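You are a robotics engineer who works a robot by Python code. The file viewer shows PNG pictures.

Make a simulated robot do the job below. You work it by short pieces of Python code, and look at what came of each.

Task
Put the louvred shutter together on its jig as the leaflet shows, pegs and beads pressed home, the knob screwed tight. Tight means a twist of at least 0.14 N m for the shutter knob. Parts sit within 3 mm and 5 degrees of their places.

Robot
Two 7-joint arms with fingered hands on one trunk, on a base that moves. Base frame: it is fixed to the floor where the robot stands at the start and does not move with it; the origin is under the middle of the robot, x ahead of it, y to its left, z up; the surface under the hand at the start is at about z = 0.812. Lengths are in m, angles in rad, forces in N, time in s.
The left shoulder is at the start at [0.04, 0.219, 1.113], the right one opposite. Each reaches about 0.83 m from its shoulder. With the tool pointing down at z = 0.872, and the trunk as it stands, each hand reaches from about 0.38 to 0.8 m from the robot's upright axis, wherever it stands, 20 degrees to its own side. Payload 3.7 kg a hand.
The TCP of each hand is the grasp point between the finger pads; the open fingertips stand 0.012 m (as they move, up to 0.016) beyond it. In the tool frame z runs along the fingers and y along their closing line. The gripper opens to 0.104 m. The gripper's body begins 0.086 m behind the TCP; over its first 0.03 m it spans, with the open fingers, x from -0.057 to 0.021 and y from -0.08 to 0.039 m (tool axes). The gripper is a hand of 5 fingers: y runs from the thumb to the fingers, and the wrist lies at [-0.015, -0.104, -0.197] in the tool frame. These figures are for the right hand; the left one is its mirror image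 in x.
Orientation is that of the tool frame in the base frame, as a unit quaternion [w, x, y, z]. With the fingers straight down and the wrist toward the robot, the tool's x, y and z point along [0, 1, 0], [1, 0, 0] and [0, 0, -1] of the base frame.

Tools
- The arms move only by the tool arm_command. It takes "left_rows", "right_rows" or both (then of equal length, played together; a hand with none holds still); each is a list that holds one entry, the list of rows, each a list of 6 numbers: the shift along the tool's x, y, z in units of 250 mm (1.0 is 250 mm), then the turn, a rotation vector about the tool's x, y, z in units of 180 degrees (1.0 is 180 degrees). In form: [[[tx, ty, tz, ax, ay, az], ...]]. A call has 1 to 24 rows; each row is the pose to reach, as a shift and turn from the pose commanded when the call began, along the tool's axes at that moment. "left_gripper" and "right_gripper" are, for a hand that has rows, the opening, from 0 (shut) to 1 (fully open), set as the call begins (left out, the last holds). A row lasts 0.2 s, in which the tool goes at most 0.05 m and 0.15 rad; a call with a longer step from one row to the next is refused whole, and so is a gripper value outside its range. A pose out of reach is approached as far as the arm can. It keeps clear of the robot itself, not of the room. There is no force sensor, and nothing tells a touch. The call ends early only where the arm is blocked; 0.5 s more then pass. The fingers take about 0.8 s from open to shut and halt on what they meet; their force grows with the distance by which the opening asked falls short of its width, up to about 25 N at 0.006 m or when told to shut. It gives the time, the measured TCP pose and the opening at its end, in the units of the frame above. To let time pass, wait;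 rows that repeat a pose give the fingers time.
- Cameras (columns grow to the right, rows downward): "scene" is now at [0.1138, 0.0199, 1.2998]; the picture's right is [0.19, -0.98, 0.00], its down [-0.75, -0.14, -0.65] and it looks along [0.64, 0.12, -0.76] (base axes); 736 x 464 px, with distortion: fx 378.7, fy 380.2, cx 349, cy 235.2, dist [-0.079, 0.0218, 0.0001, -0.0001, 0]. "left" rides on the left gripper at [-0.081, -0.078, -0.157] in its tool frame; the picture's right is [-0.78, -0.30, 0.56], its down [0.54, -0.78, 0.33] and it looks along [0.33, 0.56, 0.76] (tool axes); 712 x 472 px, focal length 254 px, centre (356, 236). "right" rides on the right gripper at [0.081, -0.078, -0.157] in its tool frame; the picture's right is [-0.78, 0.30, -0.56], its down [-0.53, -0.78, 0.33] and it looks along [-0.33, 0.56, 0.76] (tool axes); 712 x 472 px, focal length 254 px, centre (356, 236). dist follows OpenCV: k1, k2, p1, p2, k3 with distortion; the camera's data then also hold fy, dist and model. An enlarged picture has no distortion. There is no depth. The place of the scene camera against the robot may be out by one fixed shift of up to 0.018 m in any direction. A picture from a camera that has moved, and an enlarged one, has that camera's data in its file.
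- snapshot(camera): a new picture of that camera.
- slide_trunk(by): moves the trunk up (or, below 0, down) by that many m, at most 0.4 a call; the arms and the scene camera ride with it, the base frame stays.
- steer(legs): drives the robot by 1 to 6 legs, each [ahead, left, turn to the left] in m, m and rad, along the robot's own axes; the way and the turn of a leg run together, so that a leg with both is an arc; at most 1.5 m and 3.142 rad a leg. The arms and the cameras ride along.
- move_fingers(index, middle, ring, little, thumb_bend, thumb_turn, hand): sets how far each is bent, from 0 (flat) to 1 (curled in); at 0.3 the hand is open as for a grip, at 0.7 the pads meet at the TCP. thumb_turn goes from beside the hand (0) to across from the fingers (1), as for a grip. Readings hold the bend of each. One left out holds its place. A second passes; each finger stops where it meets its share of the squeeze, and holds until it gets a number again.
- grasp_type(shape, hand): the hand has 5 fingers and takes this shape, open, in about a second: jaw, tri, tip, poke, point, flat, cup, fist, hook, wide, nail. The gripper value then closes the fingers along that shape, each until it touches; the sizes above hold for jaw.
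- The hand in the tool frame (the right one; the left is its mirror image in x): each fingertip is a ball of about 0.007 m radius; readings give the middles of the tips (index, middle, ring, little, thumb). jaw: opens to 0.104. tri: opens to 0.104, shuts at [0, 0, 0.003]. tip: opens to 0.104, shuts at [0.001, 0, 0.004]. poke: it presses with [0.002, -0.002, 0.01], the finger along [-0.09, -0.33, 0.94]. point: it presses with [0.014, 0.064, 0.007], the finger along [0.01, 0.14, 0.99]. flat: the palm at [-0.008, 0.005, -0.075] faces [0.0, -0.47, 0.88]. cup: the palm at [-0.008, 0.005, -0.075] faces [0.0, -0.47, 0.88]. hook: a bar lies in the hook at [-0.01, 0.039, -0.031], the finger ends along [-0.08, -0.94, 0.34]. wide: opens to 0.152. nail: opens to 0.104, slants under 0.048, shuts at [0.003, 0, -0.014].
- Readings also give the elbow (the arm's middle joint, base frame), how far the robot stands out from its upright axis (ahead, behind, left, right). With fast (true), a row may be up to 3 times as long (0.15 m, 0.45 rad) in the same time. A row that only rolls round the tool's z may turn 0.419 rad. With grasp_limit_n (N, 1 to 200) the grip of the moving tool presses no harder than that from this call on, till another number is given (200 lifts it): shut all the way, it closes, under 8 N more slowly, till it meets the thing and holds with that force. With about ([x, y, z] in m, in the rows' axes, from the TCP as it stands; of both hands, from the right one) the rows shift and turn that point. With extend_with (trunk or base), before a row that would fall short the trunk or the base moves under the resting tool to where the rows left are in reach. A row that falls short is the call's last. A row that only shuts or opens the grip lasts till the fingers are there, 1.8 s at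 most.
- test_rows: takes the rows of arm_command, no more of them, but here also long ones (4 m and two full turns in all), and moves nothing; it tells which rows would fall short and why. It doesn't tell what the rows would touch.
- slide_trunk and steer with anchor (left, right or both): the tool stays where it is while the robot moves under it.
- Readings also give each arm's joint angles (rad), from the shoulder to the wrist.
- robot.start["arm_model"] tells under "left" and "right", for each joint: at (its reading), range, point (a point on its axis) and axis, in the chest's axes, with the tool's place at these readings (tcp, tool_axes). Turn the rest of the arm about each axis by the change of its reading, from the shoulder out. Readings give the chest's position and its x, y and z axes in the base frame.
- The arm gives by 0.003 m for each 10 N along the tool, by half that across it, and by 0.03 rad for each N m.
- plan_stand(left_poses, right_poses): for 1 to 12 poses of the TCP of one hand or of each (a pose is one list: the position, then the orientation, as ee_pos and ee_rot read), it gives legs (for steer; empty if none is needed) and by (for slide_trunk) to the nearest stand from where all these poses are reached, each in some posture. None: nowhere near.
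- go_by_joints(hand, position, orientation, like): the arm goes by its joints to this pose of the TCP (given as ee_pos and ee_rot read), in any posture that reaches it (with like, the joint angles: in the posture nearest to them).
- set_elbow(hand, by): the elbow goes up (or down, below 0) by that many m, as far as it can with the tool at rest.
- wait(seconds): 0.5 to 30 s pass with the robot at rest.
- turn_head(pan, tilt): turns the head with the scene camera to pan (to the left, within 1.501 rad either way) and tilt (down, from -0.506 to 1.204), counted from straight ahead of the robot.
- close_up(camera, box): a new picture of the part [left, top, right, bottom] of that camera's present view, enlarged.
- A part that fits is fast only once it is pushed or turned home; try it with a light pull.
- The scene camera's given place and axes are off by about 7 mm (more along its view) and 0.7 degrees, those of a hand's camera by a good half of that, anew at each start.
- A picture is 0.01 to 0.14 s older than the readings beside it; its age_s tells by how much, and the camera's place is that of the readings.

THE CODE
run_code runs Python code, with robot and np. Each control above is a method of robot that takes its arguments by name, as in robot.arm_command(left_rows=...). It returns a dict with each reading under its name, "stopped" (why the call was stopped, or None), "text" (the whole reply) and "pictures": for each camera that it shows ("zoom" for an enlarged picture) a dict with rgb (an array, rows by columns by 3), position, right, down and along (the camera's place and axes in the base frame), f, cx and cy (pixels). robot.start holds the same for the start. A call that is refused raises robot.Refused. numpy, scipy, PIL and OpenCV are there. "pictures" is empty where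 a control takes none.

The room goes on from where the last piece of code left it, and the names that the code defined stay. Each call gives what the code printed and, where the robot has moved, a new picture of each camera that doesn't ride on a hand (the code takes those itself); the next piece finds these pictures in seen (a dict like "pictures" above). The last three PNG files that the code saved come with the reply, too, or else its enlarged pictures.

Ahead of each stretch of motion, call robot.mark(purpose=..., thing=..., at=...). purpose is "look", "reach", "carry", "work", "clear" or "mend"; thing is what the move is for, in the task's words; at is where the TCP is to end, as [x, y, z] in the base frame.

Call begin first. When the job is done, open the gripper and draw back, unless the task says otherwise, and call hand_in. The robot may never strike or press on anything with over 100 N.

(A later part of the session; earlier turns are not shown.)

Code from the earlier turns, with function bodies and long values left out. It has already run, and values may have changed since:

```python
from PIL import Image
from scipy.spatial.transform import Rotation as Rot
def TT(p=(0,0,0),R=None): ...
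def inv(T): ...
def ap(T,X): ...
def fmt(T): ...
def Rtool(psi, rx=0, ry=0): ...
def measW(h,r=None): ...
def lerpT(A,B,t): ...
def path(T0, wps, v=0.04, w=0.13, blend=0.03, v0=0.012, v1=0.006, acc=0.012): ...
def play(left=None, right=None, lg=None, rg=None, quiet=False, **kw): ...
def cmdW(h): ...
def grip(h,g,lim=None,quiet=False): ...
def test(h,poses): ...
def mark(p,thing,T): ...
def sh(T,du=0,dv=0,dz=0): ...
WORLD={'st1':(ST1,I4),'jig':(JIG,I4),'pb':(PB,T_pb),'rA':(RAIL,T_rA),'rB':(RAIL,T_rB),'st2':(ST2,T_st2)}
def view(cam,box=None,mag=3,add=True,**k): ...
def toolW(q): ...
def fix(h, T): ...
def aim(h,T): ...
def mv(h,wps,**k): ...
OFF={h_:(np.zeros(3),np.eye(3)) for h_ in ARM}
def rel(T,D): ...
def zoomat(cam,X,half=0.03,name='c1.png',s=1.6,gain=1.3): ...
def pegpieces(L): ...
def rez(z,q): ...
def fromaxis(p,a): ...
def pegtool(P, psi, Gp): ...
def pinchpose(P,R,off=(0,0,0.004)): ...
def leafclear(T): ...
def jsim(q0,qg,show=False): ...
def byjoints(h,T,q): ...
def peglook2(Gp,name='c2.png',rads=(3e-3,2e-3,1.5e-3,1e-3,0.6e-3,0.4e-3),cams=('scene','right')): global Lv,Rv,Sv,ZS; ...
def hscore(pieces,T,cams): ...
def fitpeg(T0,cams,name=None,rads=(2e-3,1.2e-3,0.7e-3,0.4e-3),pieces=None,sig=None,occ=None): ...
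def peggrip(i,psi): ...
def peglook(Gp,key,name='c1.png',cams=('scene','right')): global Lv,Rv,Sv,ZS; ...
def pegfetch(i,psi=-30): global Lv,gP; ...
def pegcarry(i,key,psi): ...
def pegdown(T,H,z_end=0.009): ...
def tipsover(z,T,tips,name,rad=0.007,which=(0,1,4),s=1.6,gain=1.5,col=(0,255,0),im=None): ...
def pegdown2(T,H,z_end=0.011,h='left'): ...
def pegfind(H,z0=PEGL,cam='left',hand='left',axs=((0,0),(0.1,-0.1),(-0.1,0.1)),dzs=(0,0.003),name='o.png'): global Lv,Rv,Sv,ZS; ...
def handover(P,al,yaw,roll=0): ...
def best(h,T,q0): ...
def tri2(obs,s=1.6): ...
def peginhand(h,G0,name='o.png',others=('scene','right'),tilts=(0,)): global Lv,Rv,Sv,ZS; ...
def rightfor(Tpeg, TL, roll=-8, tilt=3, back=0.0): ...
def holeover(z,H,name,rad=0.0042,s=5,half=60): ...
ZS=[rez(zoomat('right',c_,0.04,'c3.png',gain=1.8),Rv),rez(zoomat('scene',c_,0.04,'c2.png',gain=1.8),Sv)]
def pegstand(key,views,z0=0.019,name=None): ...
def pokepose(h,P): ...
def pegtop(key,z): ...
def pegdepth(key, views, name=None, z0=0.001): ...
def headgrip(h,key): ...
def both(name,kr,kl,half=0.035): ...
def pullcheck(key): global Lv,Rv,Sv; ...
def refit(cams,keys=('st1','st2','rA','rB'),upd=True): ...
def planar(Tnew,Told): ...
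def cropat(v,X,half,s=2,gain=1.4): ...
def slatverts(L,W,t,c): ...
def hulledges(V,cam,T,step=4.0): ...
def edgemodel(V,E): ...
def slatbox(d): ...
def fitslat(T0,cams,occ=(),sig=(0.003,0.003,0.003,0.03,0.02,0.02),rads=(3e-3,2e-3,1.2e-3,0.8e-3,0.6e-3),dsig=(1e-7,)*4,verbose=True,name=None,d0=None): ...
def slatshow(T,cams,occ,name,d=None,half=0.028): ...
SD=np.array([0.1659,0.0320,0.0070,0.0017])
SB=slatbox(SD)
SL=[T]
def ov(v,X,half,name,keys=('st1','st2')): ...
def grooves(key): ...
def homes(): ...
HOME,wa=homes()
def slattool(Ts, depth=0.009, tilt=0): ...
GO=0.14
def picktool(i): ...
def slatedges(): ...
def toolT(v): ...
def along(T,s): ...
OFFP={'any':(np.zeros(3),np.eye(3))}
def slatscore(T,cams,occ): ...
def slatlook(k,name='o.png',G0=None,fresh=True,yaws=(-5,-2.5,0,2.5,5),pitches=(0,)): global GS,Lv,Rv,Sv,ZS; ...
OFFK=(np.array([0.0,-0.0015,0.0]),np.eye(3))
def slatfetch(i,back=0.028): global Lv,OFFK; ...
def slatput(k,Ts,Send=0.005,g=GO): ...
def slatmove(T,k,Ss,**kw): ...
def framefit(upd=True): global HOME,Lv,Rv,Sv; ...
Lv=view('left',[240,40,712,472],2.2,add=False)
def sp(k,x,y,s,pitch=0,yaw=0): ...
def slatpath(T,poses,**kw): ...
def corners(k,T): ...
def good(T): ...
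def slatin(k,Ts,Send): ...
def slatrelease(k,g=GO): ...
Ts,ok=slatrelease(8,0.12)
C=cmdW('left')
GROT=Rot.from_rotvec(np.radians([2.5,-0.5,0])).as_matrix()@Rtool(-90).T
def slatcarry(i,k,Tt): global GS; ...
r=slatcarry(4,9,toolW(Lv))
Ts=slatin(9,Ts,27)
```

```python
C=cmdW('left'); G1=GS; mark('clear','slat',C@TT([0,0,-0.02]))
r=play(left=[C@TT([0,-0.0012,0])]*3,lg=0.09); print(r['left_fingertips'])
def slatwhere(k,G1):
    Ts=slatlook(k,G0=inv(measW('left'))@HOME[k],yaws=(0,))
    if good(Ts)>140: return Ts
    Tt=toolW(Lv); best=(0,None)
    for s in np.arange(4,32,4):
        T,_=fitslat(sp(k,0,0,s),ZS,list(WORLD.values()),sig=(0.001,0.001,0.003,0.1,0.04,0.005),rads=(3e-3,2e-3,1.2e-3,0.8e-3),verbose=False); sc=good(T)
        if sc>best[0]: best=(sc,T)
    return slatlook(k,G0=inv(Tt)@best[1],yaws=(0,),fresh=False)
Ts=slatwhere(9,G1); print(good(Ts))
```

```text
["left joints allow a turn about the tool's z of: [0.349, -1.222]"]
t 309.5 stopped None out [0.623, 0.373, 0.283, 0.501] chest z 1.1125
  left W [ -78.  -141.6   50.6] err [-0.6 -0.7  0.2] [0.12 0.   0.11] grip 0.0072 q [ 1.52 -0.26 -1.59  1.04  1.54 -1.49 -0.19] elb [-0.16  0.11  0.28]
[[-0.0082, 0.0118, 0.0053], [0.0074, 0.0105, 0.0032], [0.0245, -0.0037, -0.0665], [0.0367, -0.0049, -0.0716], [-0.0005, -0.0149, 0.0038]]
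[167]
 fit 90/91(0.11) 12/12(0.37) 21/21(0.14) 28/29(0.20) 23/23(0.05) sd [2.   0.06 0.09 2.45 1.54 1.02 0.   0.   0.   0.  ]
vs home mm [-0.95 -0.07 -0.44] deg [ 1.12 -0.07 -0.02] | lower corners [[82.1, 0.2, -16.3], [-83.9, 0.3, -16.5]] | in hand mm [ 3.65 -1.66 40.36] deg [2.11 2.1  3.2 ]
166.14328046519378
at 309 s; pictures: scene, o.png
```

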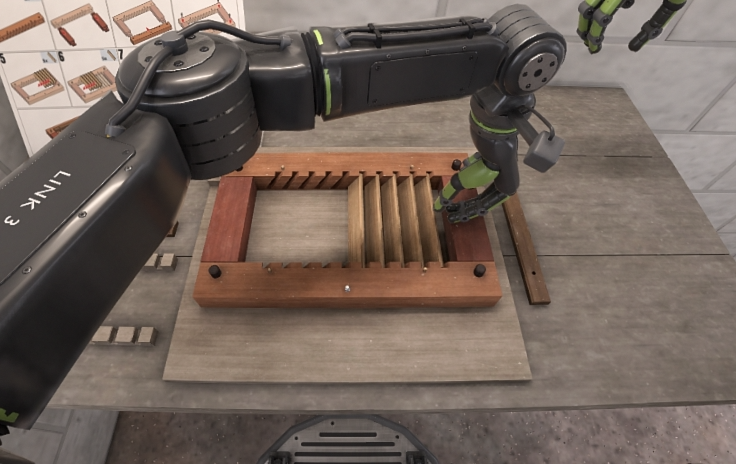

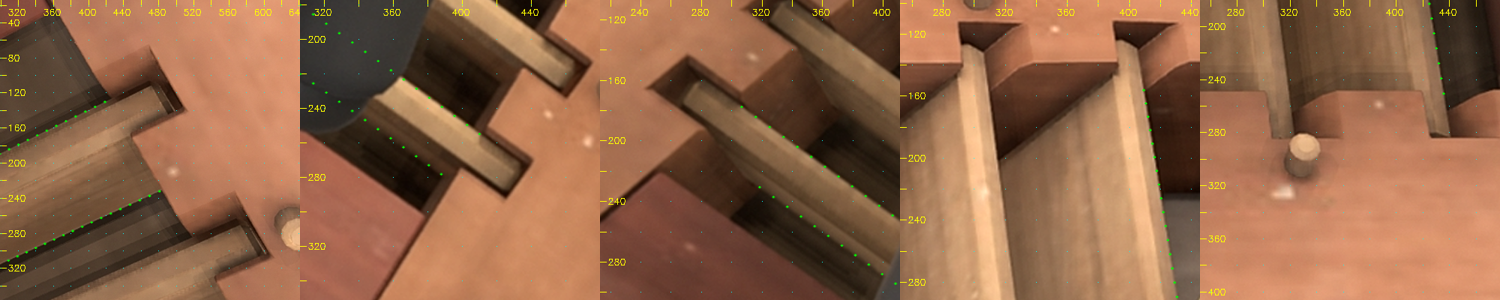

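```python
WORLD['h9']=(SB,HOME[9]); framefit(); DEP=0.0078
def slatfetch(i,back=0.022,g=None):
    global Lv,OFFK
    C=cmdW('left'); gS=picktool(i)@TT([0.0008,0,0]); OFF['left']=OFFK; mark('reach','slat',gS)
    a=C@TT([0,0,-back]); a[2,3]=max(a[2,3],0.056,C[2,3]+0.014)
    w1=lerpT(a,gS,0.25); w1[2,3]=0.085; w2=aim('left',sh(gS,0.004,-0.02,0.058))
    p=path(C,[(a,0.02),w1,w2,(aim('left',sh(gS,0,0,0.023)),0.016)],v=0.047,w=0.14,acc=0.014)
    t=test('left',p); assert t.startswith('every row'),t
    r=play(left=p,lg=g)
    Lv=view('left',[240,0,712,472],2.2,add=False); print(rel(toolT(Lv),gS),'| reading',rel(measW('left'),gS)); fix('left',toolT(Lv)); OFFK=((OFF['left'][0]+OFFK[0])/2,np.eye(3))
    if np.abs(toolT(Lv)[:3,3]-measW('left')[:3,3]).max()>0.0045: raise RuntimeError('fix doubtful')
    r=mv('left',[(sh(gS,0,0,0.013),0.009),(gS,0.009)],quiet=True)
    r=grip('left',0.0,lim=12); print(r['left_fingertips'])
    Lv=view('left',[240,0,712,472],2.2,add=False,verbose=False); d=toolT(Lv)[:3,3]-gS[:3,3]; print(rel(toolT(Lv),gS))
    assert d[2]<0.0028 and r['left_fingertips'][0][1]-r['left_fingertips'][4][1]>0.0157,'grip doubtful'
    return r
r=slatfetch(5,back=0.01,g=GO)
r=slatcarry(5,0,toolW(Lv)); print(r['left_fingertips']); Ts=slatlook(0,yaws=(-3,0,3),pitches=(-1,1)); print(good(Ts)); assert good(Ts)>150
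Ts=slatin(0,Ts,6)
Ts,ok=slatrelease(0); print(ok)
```

```text
frame moved [-0.04  0.02] 0.023
mm [-0.8   0.5   0.74] deg [ 0.   -0.2   0.08]
["left joints allow a turn about the tool's z of: [2.094, -1.222]"]
t 313.9 stopped None out [0.622, 0.374, 0.601, 0.499] chest z 1.113
  left W [-184.7  426.3   44.1] err [ 0.4  1.6 -0.2] [0.12 0.09 0.19] grip 0.0118 q [ 1.15  1.64 -1.37  1.73  2.22 -1.34 -1.62] elb [-0.46  0.54  0.3 ]
  left patches 128 (0.37) edges 1036/1190 (0.46 px) shiftW [-2.05  0.3   0.25] [ 0.08 -0.08  0.08] vs patch only [-0.1  0.2 -0.2  0.   0.2 -0.1] sd [0.09 0.07 0.06 0.15 0.23 0.15]
off mm [ 0.57  1.53 22.39] deg [0.01 0.05 0.19] | reading off mm [ 0.48  0.43 23.05] deg [0.12 0.09 0.19]
  offset [-0.5 -2.7  0.9] [-0.01 -0.05 -0.19]
["left joints allow a turn about the tool's z of: [2.094, -1.047]"]
t 315.8 stopped None out [0.622, 0.374, 0.601, 0.499] chest z 1.113
  left W [-184.5  422.    21.1] err [ 1.2 -1.2 -0.8] [ 0.03  0.26 -0.18] grip 0.0 q [ 1.12  1.62 -1.4   1.72  2.22 -1.29 -1.66] elb [-0.45  0.54  0.3 ]
[[-0.0089, 0.0075, 0.0039], [0.0088, 0.0076, 0.0041], [0.025, -0.0073, -0.0569], [0.0357, -0.008, -0.0626], [0.0001, -0.0092, 0.0034]]
off mm [-0.06 -0.75  0.29] deg [-0.02  0.09 -0.31]
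rows 13 lowest over frame 0.061082839885546
["left joints allow a turn about the tool's z of: [1.92, -3.316]"]
t 319.6 stopped None out [0.623, 0.374, 0.401, 0.501] chest z 1.1094
  left W [-76.6  83.8  67.7] err [0.6 0.2 1.1] [-0.04 -0.06 -0.05] grip 0.0005 q [ 1.52  0.46 -1.52  1.72  1.57 -1.53 -0.28] elb [-0.17  0.34  0.28]
[[-0.0078, 0.008, 0.0043], [0.0088, 0.0076, 0.0041], [0.0249, -0.0046, -0.0655], [0.0371, -0.0059, -0.0695], [0.0001, -0.0092, 0.0034]]
[227, 158, 237, 230, 166, 224]
 fit 100/103(0.35) 56/61(0.09) 56/72(0.25) 19/19(0.40) 58/68(0.96) sd [0.07 0.04 0.09 2.35 1.63 0.74 0.   0.   0.   0.  ]
vs home mm [ 0.01  2.25 49.75] deg [ 1.95  1.2  -0.38] | lower corners [[82.7, 2.3, 32.0], [-83.3, 3.3, 35.5]] | in hand mm [ 2.08 -2.24 10.23] deg [4.43 0.61 0.3 ]
238.2210001913828
[242]
 fit 100/104(0.40) 59/60(0.19) 56/66(0.21) 17/18(0.26) 61/67(0.82) sd [0.07 0.04 0.08 2.39 1.65 0.76 0.   0.   0.   0.  ]
vs home mm [-2.58 -0.37 41.13] deg [ 0.07  2.23 -0.15] | lower corners [[79.7, -0.6, 21.9], [-86.1, -0.1, 28.4]] | in hand mm [ 2.09 -2.3  10.12] deg [4.25 0.64 0.31]
["left joints allow a turn about the tool's z of: [2.618, -3.316]"]
t 322.5 stopped None out [0.622, 0.374, 0.428, 0.501] chest z 1.1094
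  left W [-75.6 107.1  29.8] err [ 0.3  0.2 -0.9] [-0.03  0.18  0.31] grip 0.0008 q [ 1.44  0.55 -1.54  1.77  1.49 -1.45 -0.33] elb [-0.18  0.37  0.26]
[194]
 fit 83/83(0.18) 47/53(0.14) 45/50(0.18) 20/21(0.31) 47/48(0.80) sd [0.46 0.04 0.1  2.46 2.   0.93 0.   0.   0.   0.  ]
vs home mm [ 1.14 -0.18  5.61] deg [-0.08 -3.9  -0.04] | lower corners [[85.0, -0.3, -4.7], [-80.6, -0.2, -16.0]] | in hand mm [ 2.38 -2.08  9.73] deg [4.22 4.81 0.72]
Traceback (most recent call last):
  File "code157", line 19, in <module>
    Ts=slatin(0,Ts,6)
  File "code152", line 16, in slatin
    c=corners(k,Ts); assert good(Ts)>130 and c[:,2].max()<Send-16+4.5 and c[:,2].max()<17.5 and np.abs(c[:,1]).max()<2,'not in'
                            ^^^^^^^^^^^^^^^^^^^^^^^^^^^^^^^^^^^^^^^^^^^^^^^^^^^^^^^^^^^^^^^^^^^^^^^^^^^^^^^^^^^^^^^^^^
AssertionError: not in
at 322 s; pictures: scene, o.png, c1.png, c2.png
```

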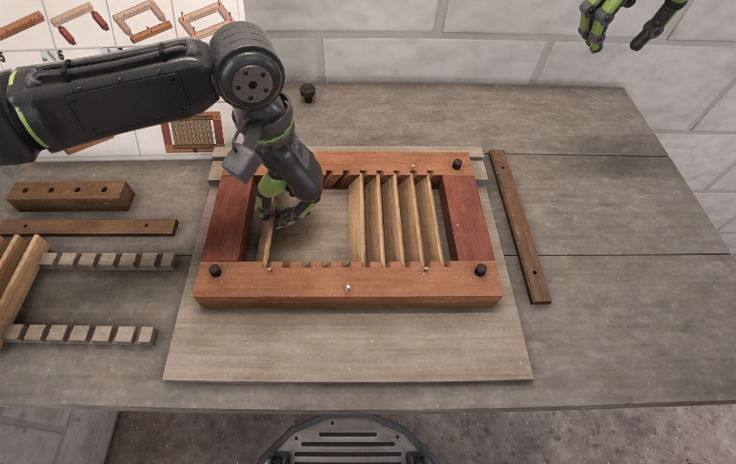

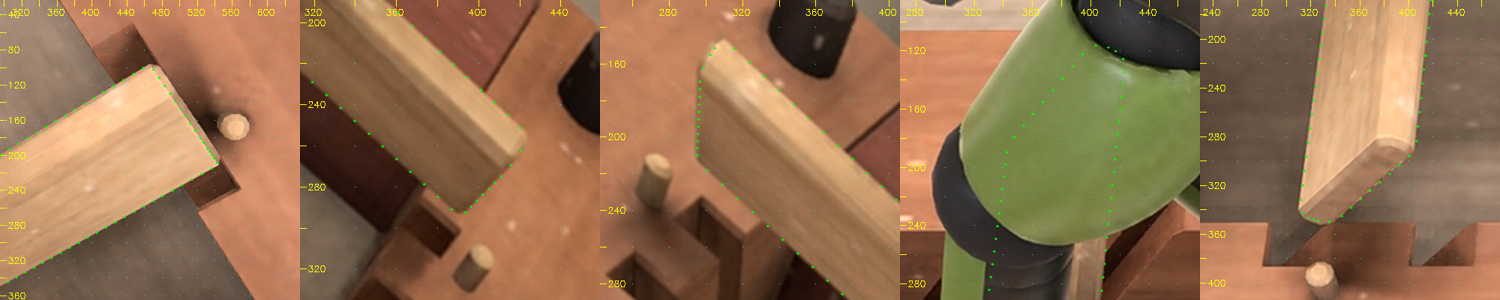

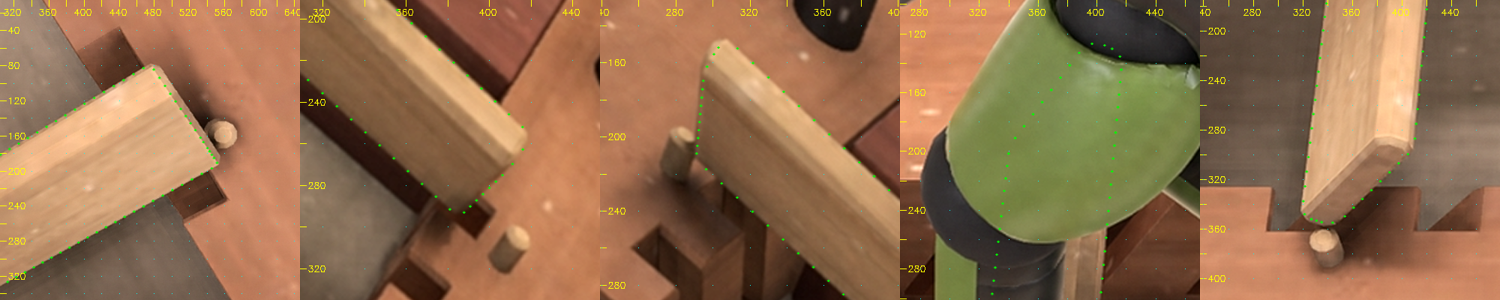

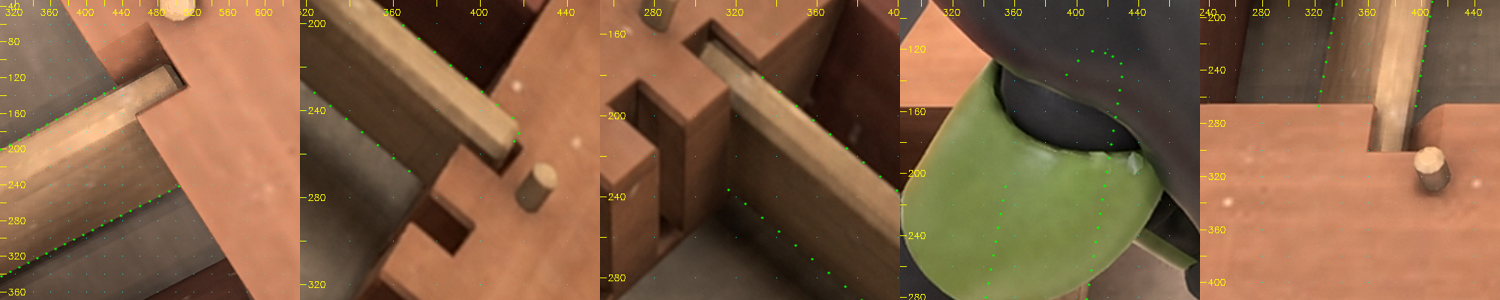

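```python
def slatrelease(k,g=GO,side=0.0):
    C=cmdW('left'); mark('clear','slat',C@TT([0,0,-0.02]))
    r=grip('left',g,quiet=True) if side==0 else play(left=[C@TT([0,-side,0])]*3,lg=g,quiet=True)
    print(r['left_fingertips']); Ts=slatwhere(k,GS); c=corners(k,Ts); ok=good(Ts)>120 and np.abs(c[:,2]+16.3).max()<1.5
    if ok: WORLD['h%d'%k]=(SB,HOME[k])
    return Ts,ok
Ts,ok=slatrelease(0); print(ok)
```

```text
[[-0.0082, 0.015, 0.0036], [0.0094, 0.0144, 0.0036], [0.0251, -0.0071, -0.0576], [0.0359, -0.0079, -0.0628], [0.0, -0.016, 0.0034]]
[193]
 fit 84/84(0.22) 38/42(0.20) 39/40(0.17) 28/28(0.18) 45/45(0.43) sd [2.   0.04 0.1  2.37 2.06 0.96 0.   0.   0.   0.  ]
vs home mm [-1.67 -0.42  0.  ] deg [ 0.87  0.03 -0.01] | lower corners [[81.3, -0.2, -16.0], [-84.7, -0.2, -16.0]] | in hand mm [-0.39 -1.76 15.09] deg [5.15 0.89 0.56]
True
at 324 s; pictures: scene, o.png
```

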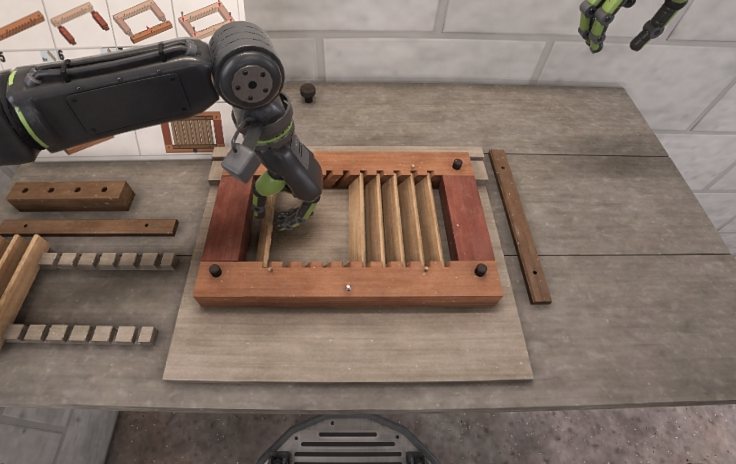

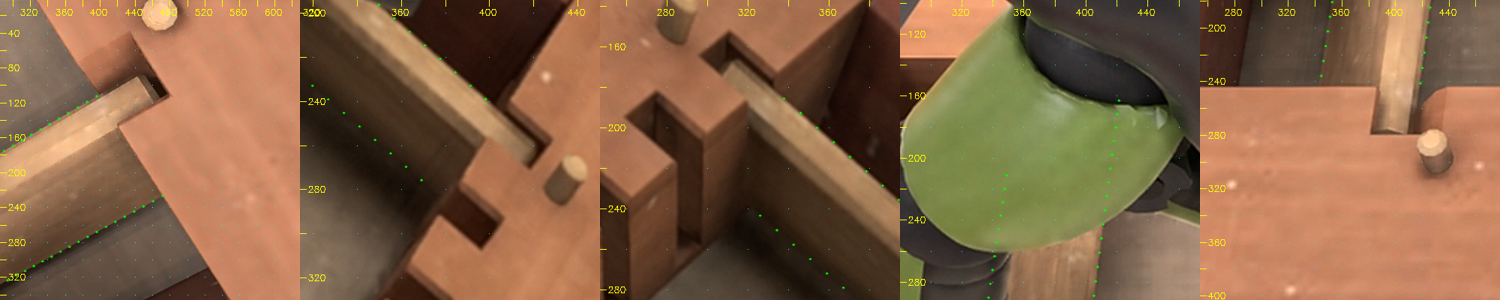

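```python
def slatin(k,Ts,Send):
    mark('work','slat',along(HOME[k],Send*1e-3)@inv(GS))
    for it in range(3):
        r=slatpath(Ts,[sp(k,-1.3,0,44.5,2.3),sp(k,-1.3,0,42.5,2.3)] if it==0 else [sp(k,-1.3,0,42.5,2.3)],quiet=True); Ts=slatlook(k,yaws=(0,),name='c1.png')
        if good(Ts)<150: Ts=slatlook(k,yaws=(-2,0,2),pitches=(-2,0,2),name='c1.png',fresh=False)
        assert good(Ts)>150,'poor fit'
        c=corners(k,Ts)
        if 78.5<c[0,0]<83 and np.abs(c[:,1]).max()<2.6 and c[1,2]-c[0,2]>3.5: break
    else: raise RuntimeError('not aligned')
    ps=[sp(k,-1.3,0,39,2.3),sp(k,-1.0,0,36,2.3),sp(k,1.4,0,35,2.3),sp(k,1.2,0,31.5,2.0)]
    ps+=[sp(k,x,0,s,p) for x,s,p in ((0.0,27,1.2),(-0.2,20,0.5),(-0.2,12,0.2)) if s>Send+2.5]+[sp(k,0.2 if Send>24 else -0.2,0,Send,0.5 if Send>24 else 0)]
    r=slatpath(Ts,ps); G1=GS; Ts=slatlook(k,yaws=(0,),name='c2.png')
    if good(Ts)<130: Ts=slatlook(k,G0=G1,yaws=(-2,0,2),pitches=(-9,-6,-3,3,6,9),name='c2.png',fresh=False)
    c=corners(k,Ts); assert good(Ts)>130 and abs(c[0,2]-c[1,2])<13 and c[:,2].max()<13.5 and np.abs(c[:,1]).max()<2,'not in'
    return Ts
def cycle(i,k,Send,g=GO,side=0.0):
    framefit(); r=slatfetch(i)
    r=slatcarry(i,k,toolW(Lv)); print(r['left_fingertips']); Ts=slatlook(k,yaws=(-3,0,3),pitches=(-1,1)); assert good(Ts)>150
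    Ts=slatin(k,Ts,Send); Ts,ok=slatrelease(k,g,side); print('HOME' if ok else 'NOT HOME'); return Ts
Ts=cycle(6,1,6)
```

```text
frame moved [-0.04  0.17] 0.024
mm [-0.84  0.7   0.74] deg [ 0.  -0.2  0.1]
["left joints allow a turn about the tool's z of: [1.92, -1.222]"]
t 327.6 stopped None out [0.622, 0.373, 0.613, 0.499] chest z 1.1136
  left W [-184.   453.7   42.8] err [ 1.  -1.2 -1.9] [-0.01 -0.01  0.08] grip 0.014 q [ 1.15  1.64 -1.36  1.63  2.24 -1.4  -1.7 ] elb [-0.46  0.54  0.31]
  left patches 117 (0.42) edges 1053/1180 (0.40 px) shiftW [-2.43  1.5  -0.55] [-0.03 -0.09  0.05] vs patch only [-0.3  0.4 -0.6  0.1  1.1 -0.6] sd [0.12 0.08 0.06 0.18 0.38 0.22]
off mm [-0.4  -0.39 22.88] deg [-0.04 -0.12  0.07] | reading off mm [ 0.84 -3.18 21.72] deg [-0.01 -0.01  0.08]
  offset [ 0.2 -1.6  0.7] [ 0.04  0.12 -0.07]
["left joints allow a turn about the tool's z of: [1.92, -1.222]"]
t 330.2 stopped None out [0.622, 0.373, 0.615, 0.499] chest z 1.1136
  left W [-185.2  455.9   21.2] err [-0.6  0.6 -0.6] [-0.05 -0.14  0.16] grip 0.0007 q [ 1.11  1.62 -1.4   1.61  2.25 -1.35 -1.75] elb [-0.45  0.54  0.3 ]
[[-0.008, 0.0088, 0.0038], [0.0081, 0.009, 0.0044], [0.0258, -0.007, -0.0617], [0.0364, -0.0072, -0.0673], [0.0001, -0.0087, 0.0027]]
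off mm [0.11 0.33 0.52] deg [-0.05 -0.11  0.09]
rows 15 lowest over frame 0.06078472487634521
["left joints allow a turn about the tool's z of: [1.745, -2.967]"]
t 334.2 stopped None out [0.623, 0.37, 0.376, 0.501] chest z 1.119
  left W [-77.   58.   65.8] err [ 0.   0.4 -1. ] [ 0.22 -0.01  0.08] grip 0.0011 q [ 1.5   0.38 -1.52  1.67  1.55 -1.52 -0.25] elb [-0.16  0.32  0.28]
[[-0.008, 0.0088, 0.0038], [0.0099, 0.0085, 0.0041], [0.0245, -0.0046, -0.0652], [0.0376, -0.0057, -0.0702], [0.0014, -0.0082, 0.0032]]
[77, 205, 263, 263, 263, 263]
 fit 105/106(0.12) 55/57(0.14) 57/61(0.17) 15/16(0.20) 65/66(0.28) sd [0.06 0.04 0.08 2.16 1.56 0.72 0.   0.   0.   0.  ]
vs home mm [ 0.16  0.55 47.79] deg [0.67 0.3  1.07] | lower corners [[83.1, 2.3, 31.4], [-82.9, -0.8, 32.2]] | in hand mm [ 1.96 -1.35 11.11] deg [ 3.    1.46 -0.97]
[272]
 fit 106/107(0.16) 54/56(0.10) 46/57(0.21) 17/17(0.28) 65/68(0.09) sd [0.06 0.04 0.08 2.05 1.48 0.69 0.   0.   0.   0.  ]
vs home mm [-1.57  0.33 42.35] deg [-0.25  1.98 -0.12] | lower corners [[80.8, 0.1, 23.5], [-85.1, 0.4, 29.2]] | in hand mm [ 1.96 -1.43 10.91] deg [ 3.03  1.57 -1.03]
["left joints allow a turn about the tool's z of: [2.094, -3.316]"]
t 337.1 stopped None out [0.622, 0.37, 0.395, 0.501] chest z 1.1171
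  left W [-78.1  78.6  35.6] err [-0.9 -2.1  3.4] [-0.06  0.02 -0.09] grip 0.0015 q [ 1.44  0.44 -1.54  1.7   1.51 -1.48 -0.31] elb [-0.17  0.34  0.26]
[54]
 fit 28/62(1.32) 21/31(1.03) 24/38(0.84) 11/18(1.10) 17/27(1.04) sd [0.19 0.08 0.19 5.44 3.99 1.77 0.   0.   0.   0.  ]
vs home mm [-2.69 -0.25 10.59] deg [-2.48  3.97  0.19] | lower corners [[79.0, -0.8, -11.1], [-86.6, -1.1, 0.4]] | in hand mm [ 0.73 -1.41 10.64] deg [ 0.44 -1.96 -1.25]
[31, 36, 52, 53, 59, 58, 32, 49, 51, 53, 96, 133, 48, 46, 42, 99, 127, 133]
 fit 49/82(0.24) 21/32(0.91) 23/37(0.81) 18/19(0.33) 45/52(0.24) sd [0.16 0.08 0.14 3.18 2.86 1.54 0.   0.   0.   0.  ]
vs home mm [-1.22 -0.4  12.03] deg [ 3.17 10.46  0.58] | lower corners [[77.5, 1.7, -18.7], [-85.7, -0.8, 11.4]] | in hand mm [ 2.16 -1.21  9.16] deg [ 6.01 -8.49 -1.9 ]
Traceback (most recent call last):
  File "code159", line 20, in <module>
    Ts=cycle(6,1,6)
  File "code159", line 19, in cycle
    Ts=slatin(k,Ts,Send); Ts,ok=slatrelease(k,g,side); print('HOME' if ok else 'NOT HOME'); return Ts
  File "code159", line 14, in slatin
    c=corners(k,Ts); assert good(Ts)>130 and abs(c[0,2]-c[1,2])<13 and c[:,2].max()<13.5 and np.abs(c[:,1]).max()<2,'not in'
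                            ^^^^^^^^^^^^^^^^^^^^^^^^^^^^^^^^^^^^^^^^^^^^^^^^^^^^^^^^^^^^^^^^^^^^^^^^^^^^^^^^^^^^^^^
AssertionError: not in
at 337 s; pictures: scene, o.png, c1.png, c2.png
```

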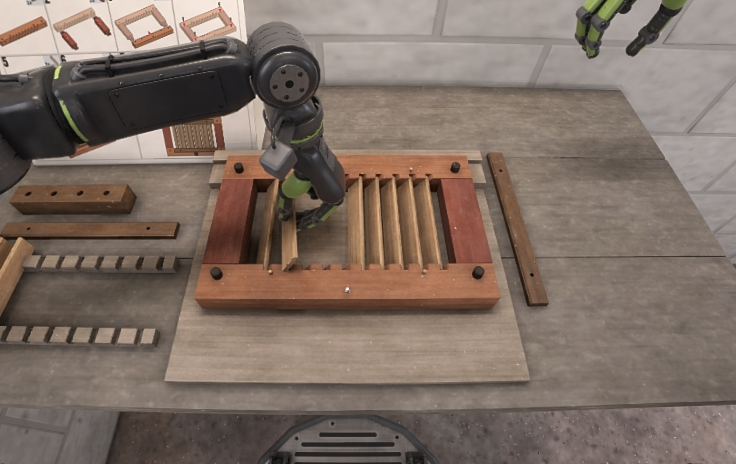

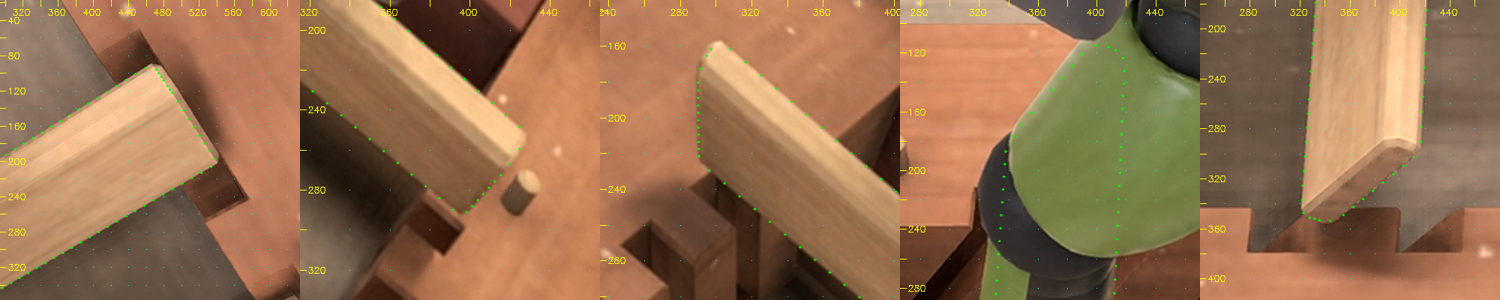

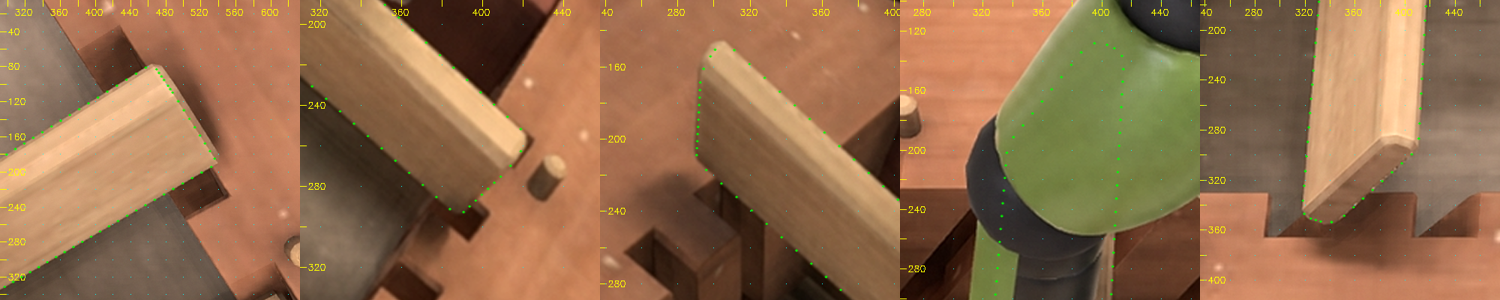

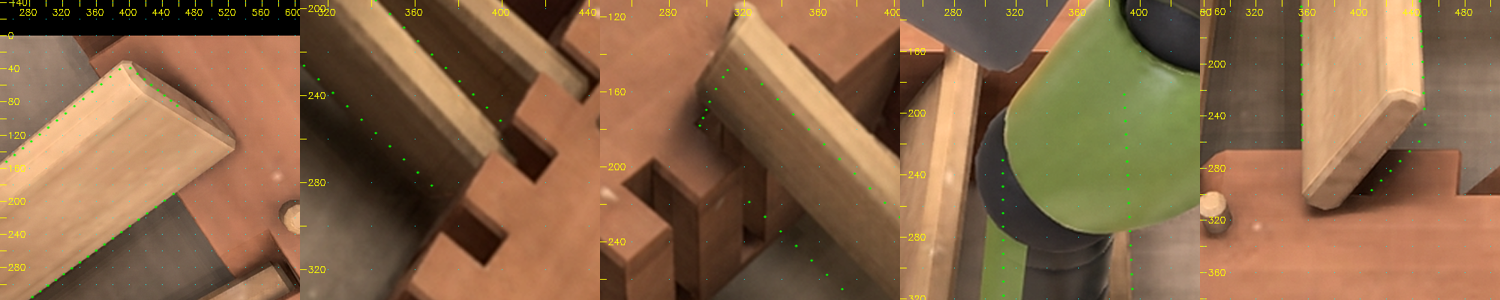

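```python
G0=inv(toolW(Lv))@sp(1,-1,0,16,12.5)
Ts=slatlook(1,G0=G0,yaws=(-2,0,2),pitches=(-1,1)); print(good(Ts))
T2,d2=fitslat(Ts,ZS,list(WORLD.values()),sig=(0.002,0.002,0.002,0.08,0.05,0.05),rads=(1.5e-3,1e-3,0.8e-3,0.6e-3),dsig=(0.003,0.001,0.0005,0.0005)); print(fmt(inv(HOME[1])@T2),d2*1000)
Image.fromarray(np.vstack([(ZS[0]['rgb']*1.4).clip(0,255).astype(np.uint8)])).resize((1424,944),Image.LANCZOS).save('c1.png')
```

```text
[198, 197, 197, 197, 136, 139]
 fit 87/97(0.25) 37/40(0.12) 36/42(0.22) 21/23(0.26) 48/57(0.40) sd [0.1  0.05 0.09 2.5  1.73 0.89 0.   0.   0.   0.  ]
vs home mm [-1.96  1.21 14.99] deg [ 1.91 13.98 -1.31] | lower corners [[74.7, 0.2, -20.6], [-86.3, 3.3, 19.5]] | in hand mm [ 1.29 -2.67  6.15] deg [  4.73 -12.05  -0.08]
201.2968189199583
 fit 87/97(0.25) 37/39(0.14) 36/42(0.23) 21/24(0.25) 47/56(0.37) sd [1.2  0.05 0.1  4.74 1.74 0.9  2.4  0.73 0.31 0.39]
mm [-1.94  1.21 15.  ] deg [ 2.09 13.98 -1.33] [165.8821  31.8191   7.1693   1.8088]
at 337 s; pictures: o.png, c1.png
```

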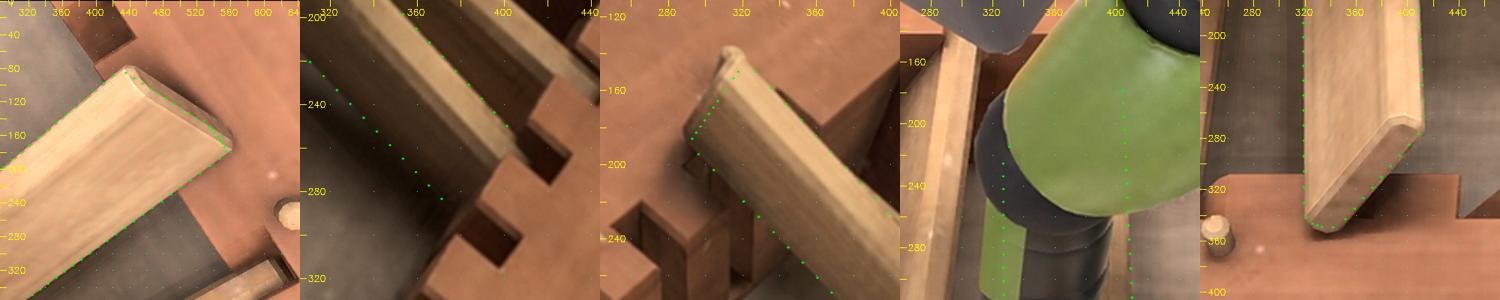

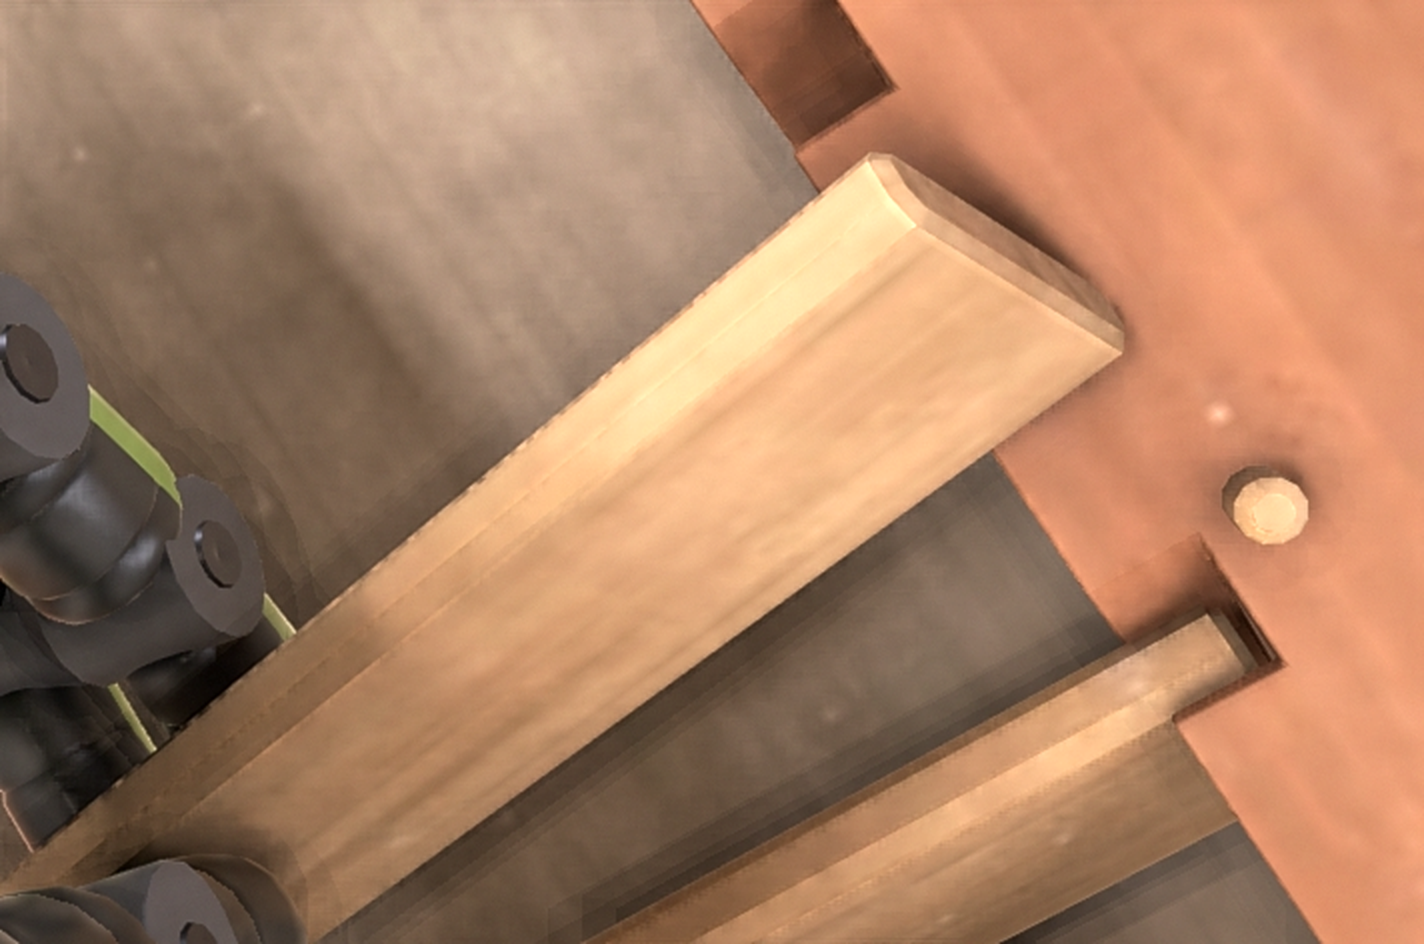

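```python
OFF['left']=(np.array([0.001,0.0,0.0005]),np.eye(3))
mark('mend','slat',sp(1,0,0,35,4)@inv(GS))
r=play(left=[aim('left',P@inv(GS)) for P in [sp(1,-2,1.2,16.5,14,-1.3),sp(1,-2,1.0,22,13.5,-1.0),sp(1,-1.5,0.4,27,10.5,-0.4),sp(1,-0.5,0,32,7),sp(1,0.5,0,35.5,4.5)]]); print(r['left_fingertips'])
Ts=slatlook(1,yaws=(-2,0,2),pitches=(-2,0,2)); print(good(Ts))
Image.fromarray(np.vstack([(ZS[0]['rgb']*1.4).clip(0,255).astype(np.uint8)])).resize((1424,944),Image.LANCZOS).save('c1.png')
```

```text
["left joints allow a turn about the tool's z of: [2.793, -2.967]"]
t 338.5 stopped None out [0.622, 0.37, 0.399, 0.501] chest z 1.1174
  left W [-76.2  68.3  51.1] err [0.5 1.4 0.2] [ 0.08  0.14 -0.07] grip 0.0015 q [ 1.46  0.46 -1.54  1.83  1.4  -1.44 -0.27] elb [-0.17  0.34  0.27]
[[-0.0085, 0.0079, 0.0037], [0.0087, 0.0078, 0.0044], [0.0245, -0.0046, -0.0652], [0.0376, -0.0057, -0.0702], [0.0007, -0.0091, 0.0036]]
[232, 237, 234, 194, 192, 234, 194, 196, 192]
 fit 87/96(0.17) 52/57(0.13) 45/56(0.21) 16/19(0.44) 66/66(0.26) sd [0.1  0.04 0.08 2.28 1.54 0.75 0.   0.   0.   0.  ]
vs home mm [-0.78  0.23 34.25] deg [-0.83  5.61 -0.62] | lower corners [[80.3, -1.0, 10.2], [-84.9, 1.0, 26.4]] | in hand mm [ 0.04 -2.13  6.95] deg [  3.77 -13.29   0.34]
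237.15122776597786
at 339 s; pictures: scene, o.png, c1.png
```

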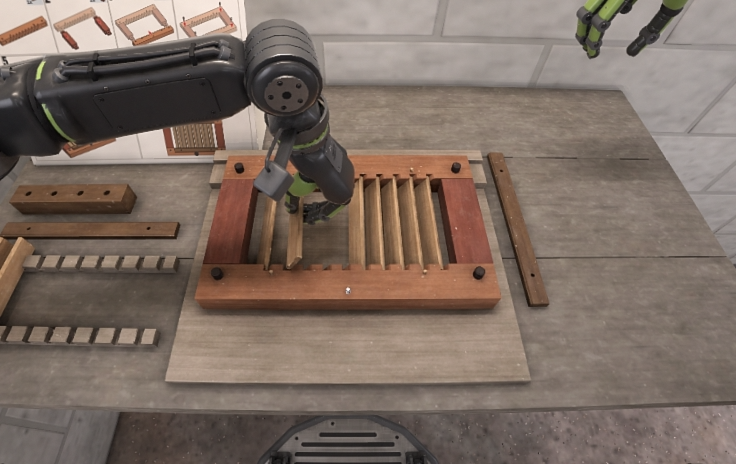

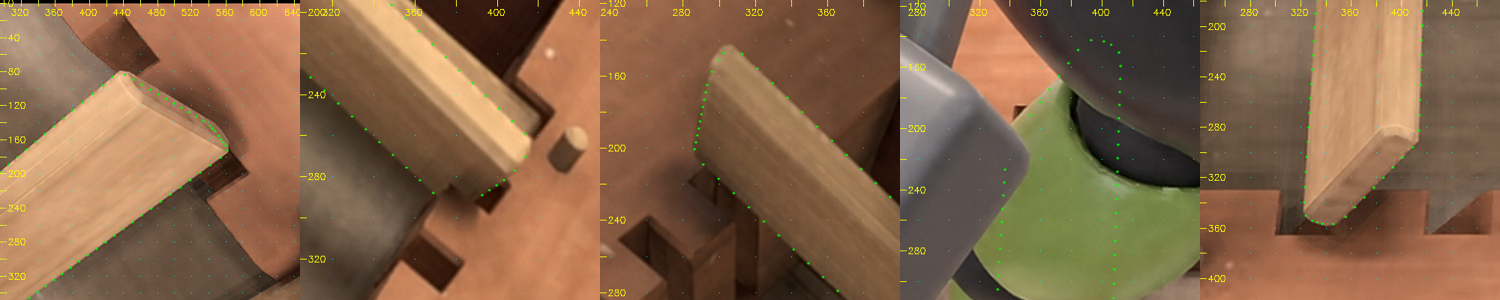

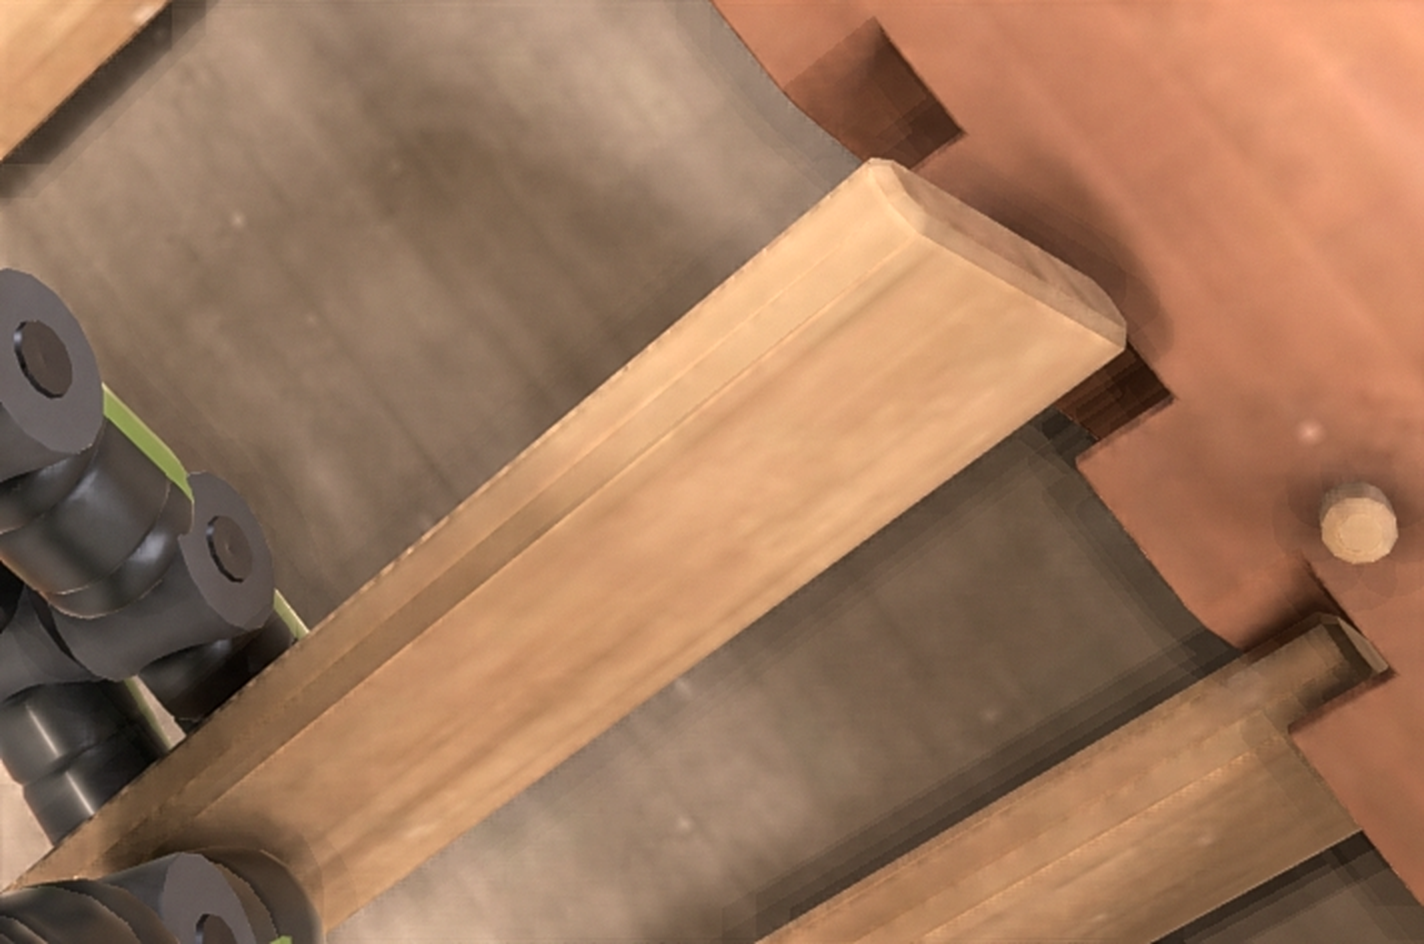

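```python
r=slatpath(Ts,[sp(1,1.5,0,34.5,4),sp(1,2.4,0,34.3,3.4)]); Ts=slatlook(1,yaws=(0,)); print(good(Ts))
Image.fromarray(np.vstack([(ZS[0]['rgb']*1.4).clip(0,255).astype(np.uint8)])).resize((1424,944),Image.LANCZOS).save('c1.png')
```

```text
["left joints allow a turn about the tool's z of: [2.793, -2.967]"]
t 339.2 stopped None out [0.623, 0.37, 0.396, 0.501] chest z 1.1174
  left W [-73.3  67.4  52.2] err [0.6 0.7 1.5] [0.19 0.26 0.16] grip 0.0014 q [ 1.47  0.45 -1.55  1.85  1.36 -1.44 -0.26] elb [-0.17  0.34  0.27]
[236]
 fit 96/101(0.17) 50/56(0.11) 50/55(0.14) 18/19(0.32) 56/68(0.41) sd [0.07 0.04 0.08 2.29 1.53 0.72 0.   0.   0.   0.  ]
vs home mm [ 1.29 -0.17 33.96] deg [-0.64  3.89 -0.12] | lower corners [[83.0, -0.6, 12.4], [-82.6, -0.1, 23.6]] | in hand mm [-0.87 -2.07  6.8 ] deg [  3.07 -13.58   0.54]
236.47932149900203
at 339 s; pictures: scene, o.png, c1.png
```

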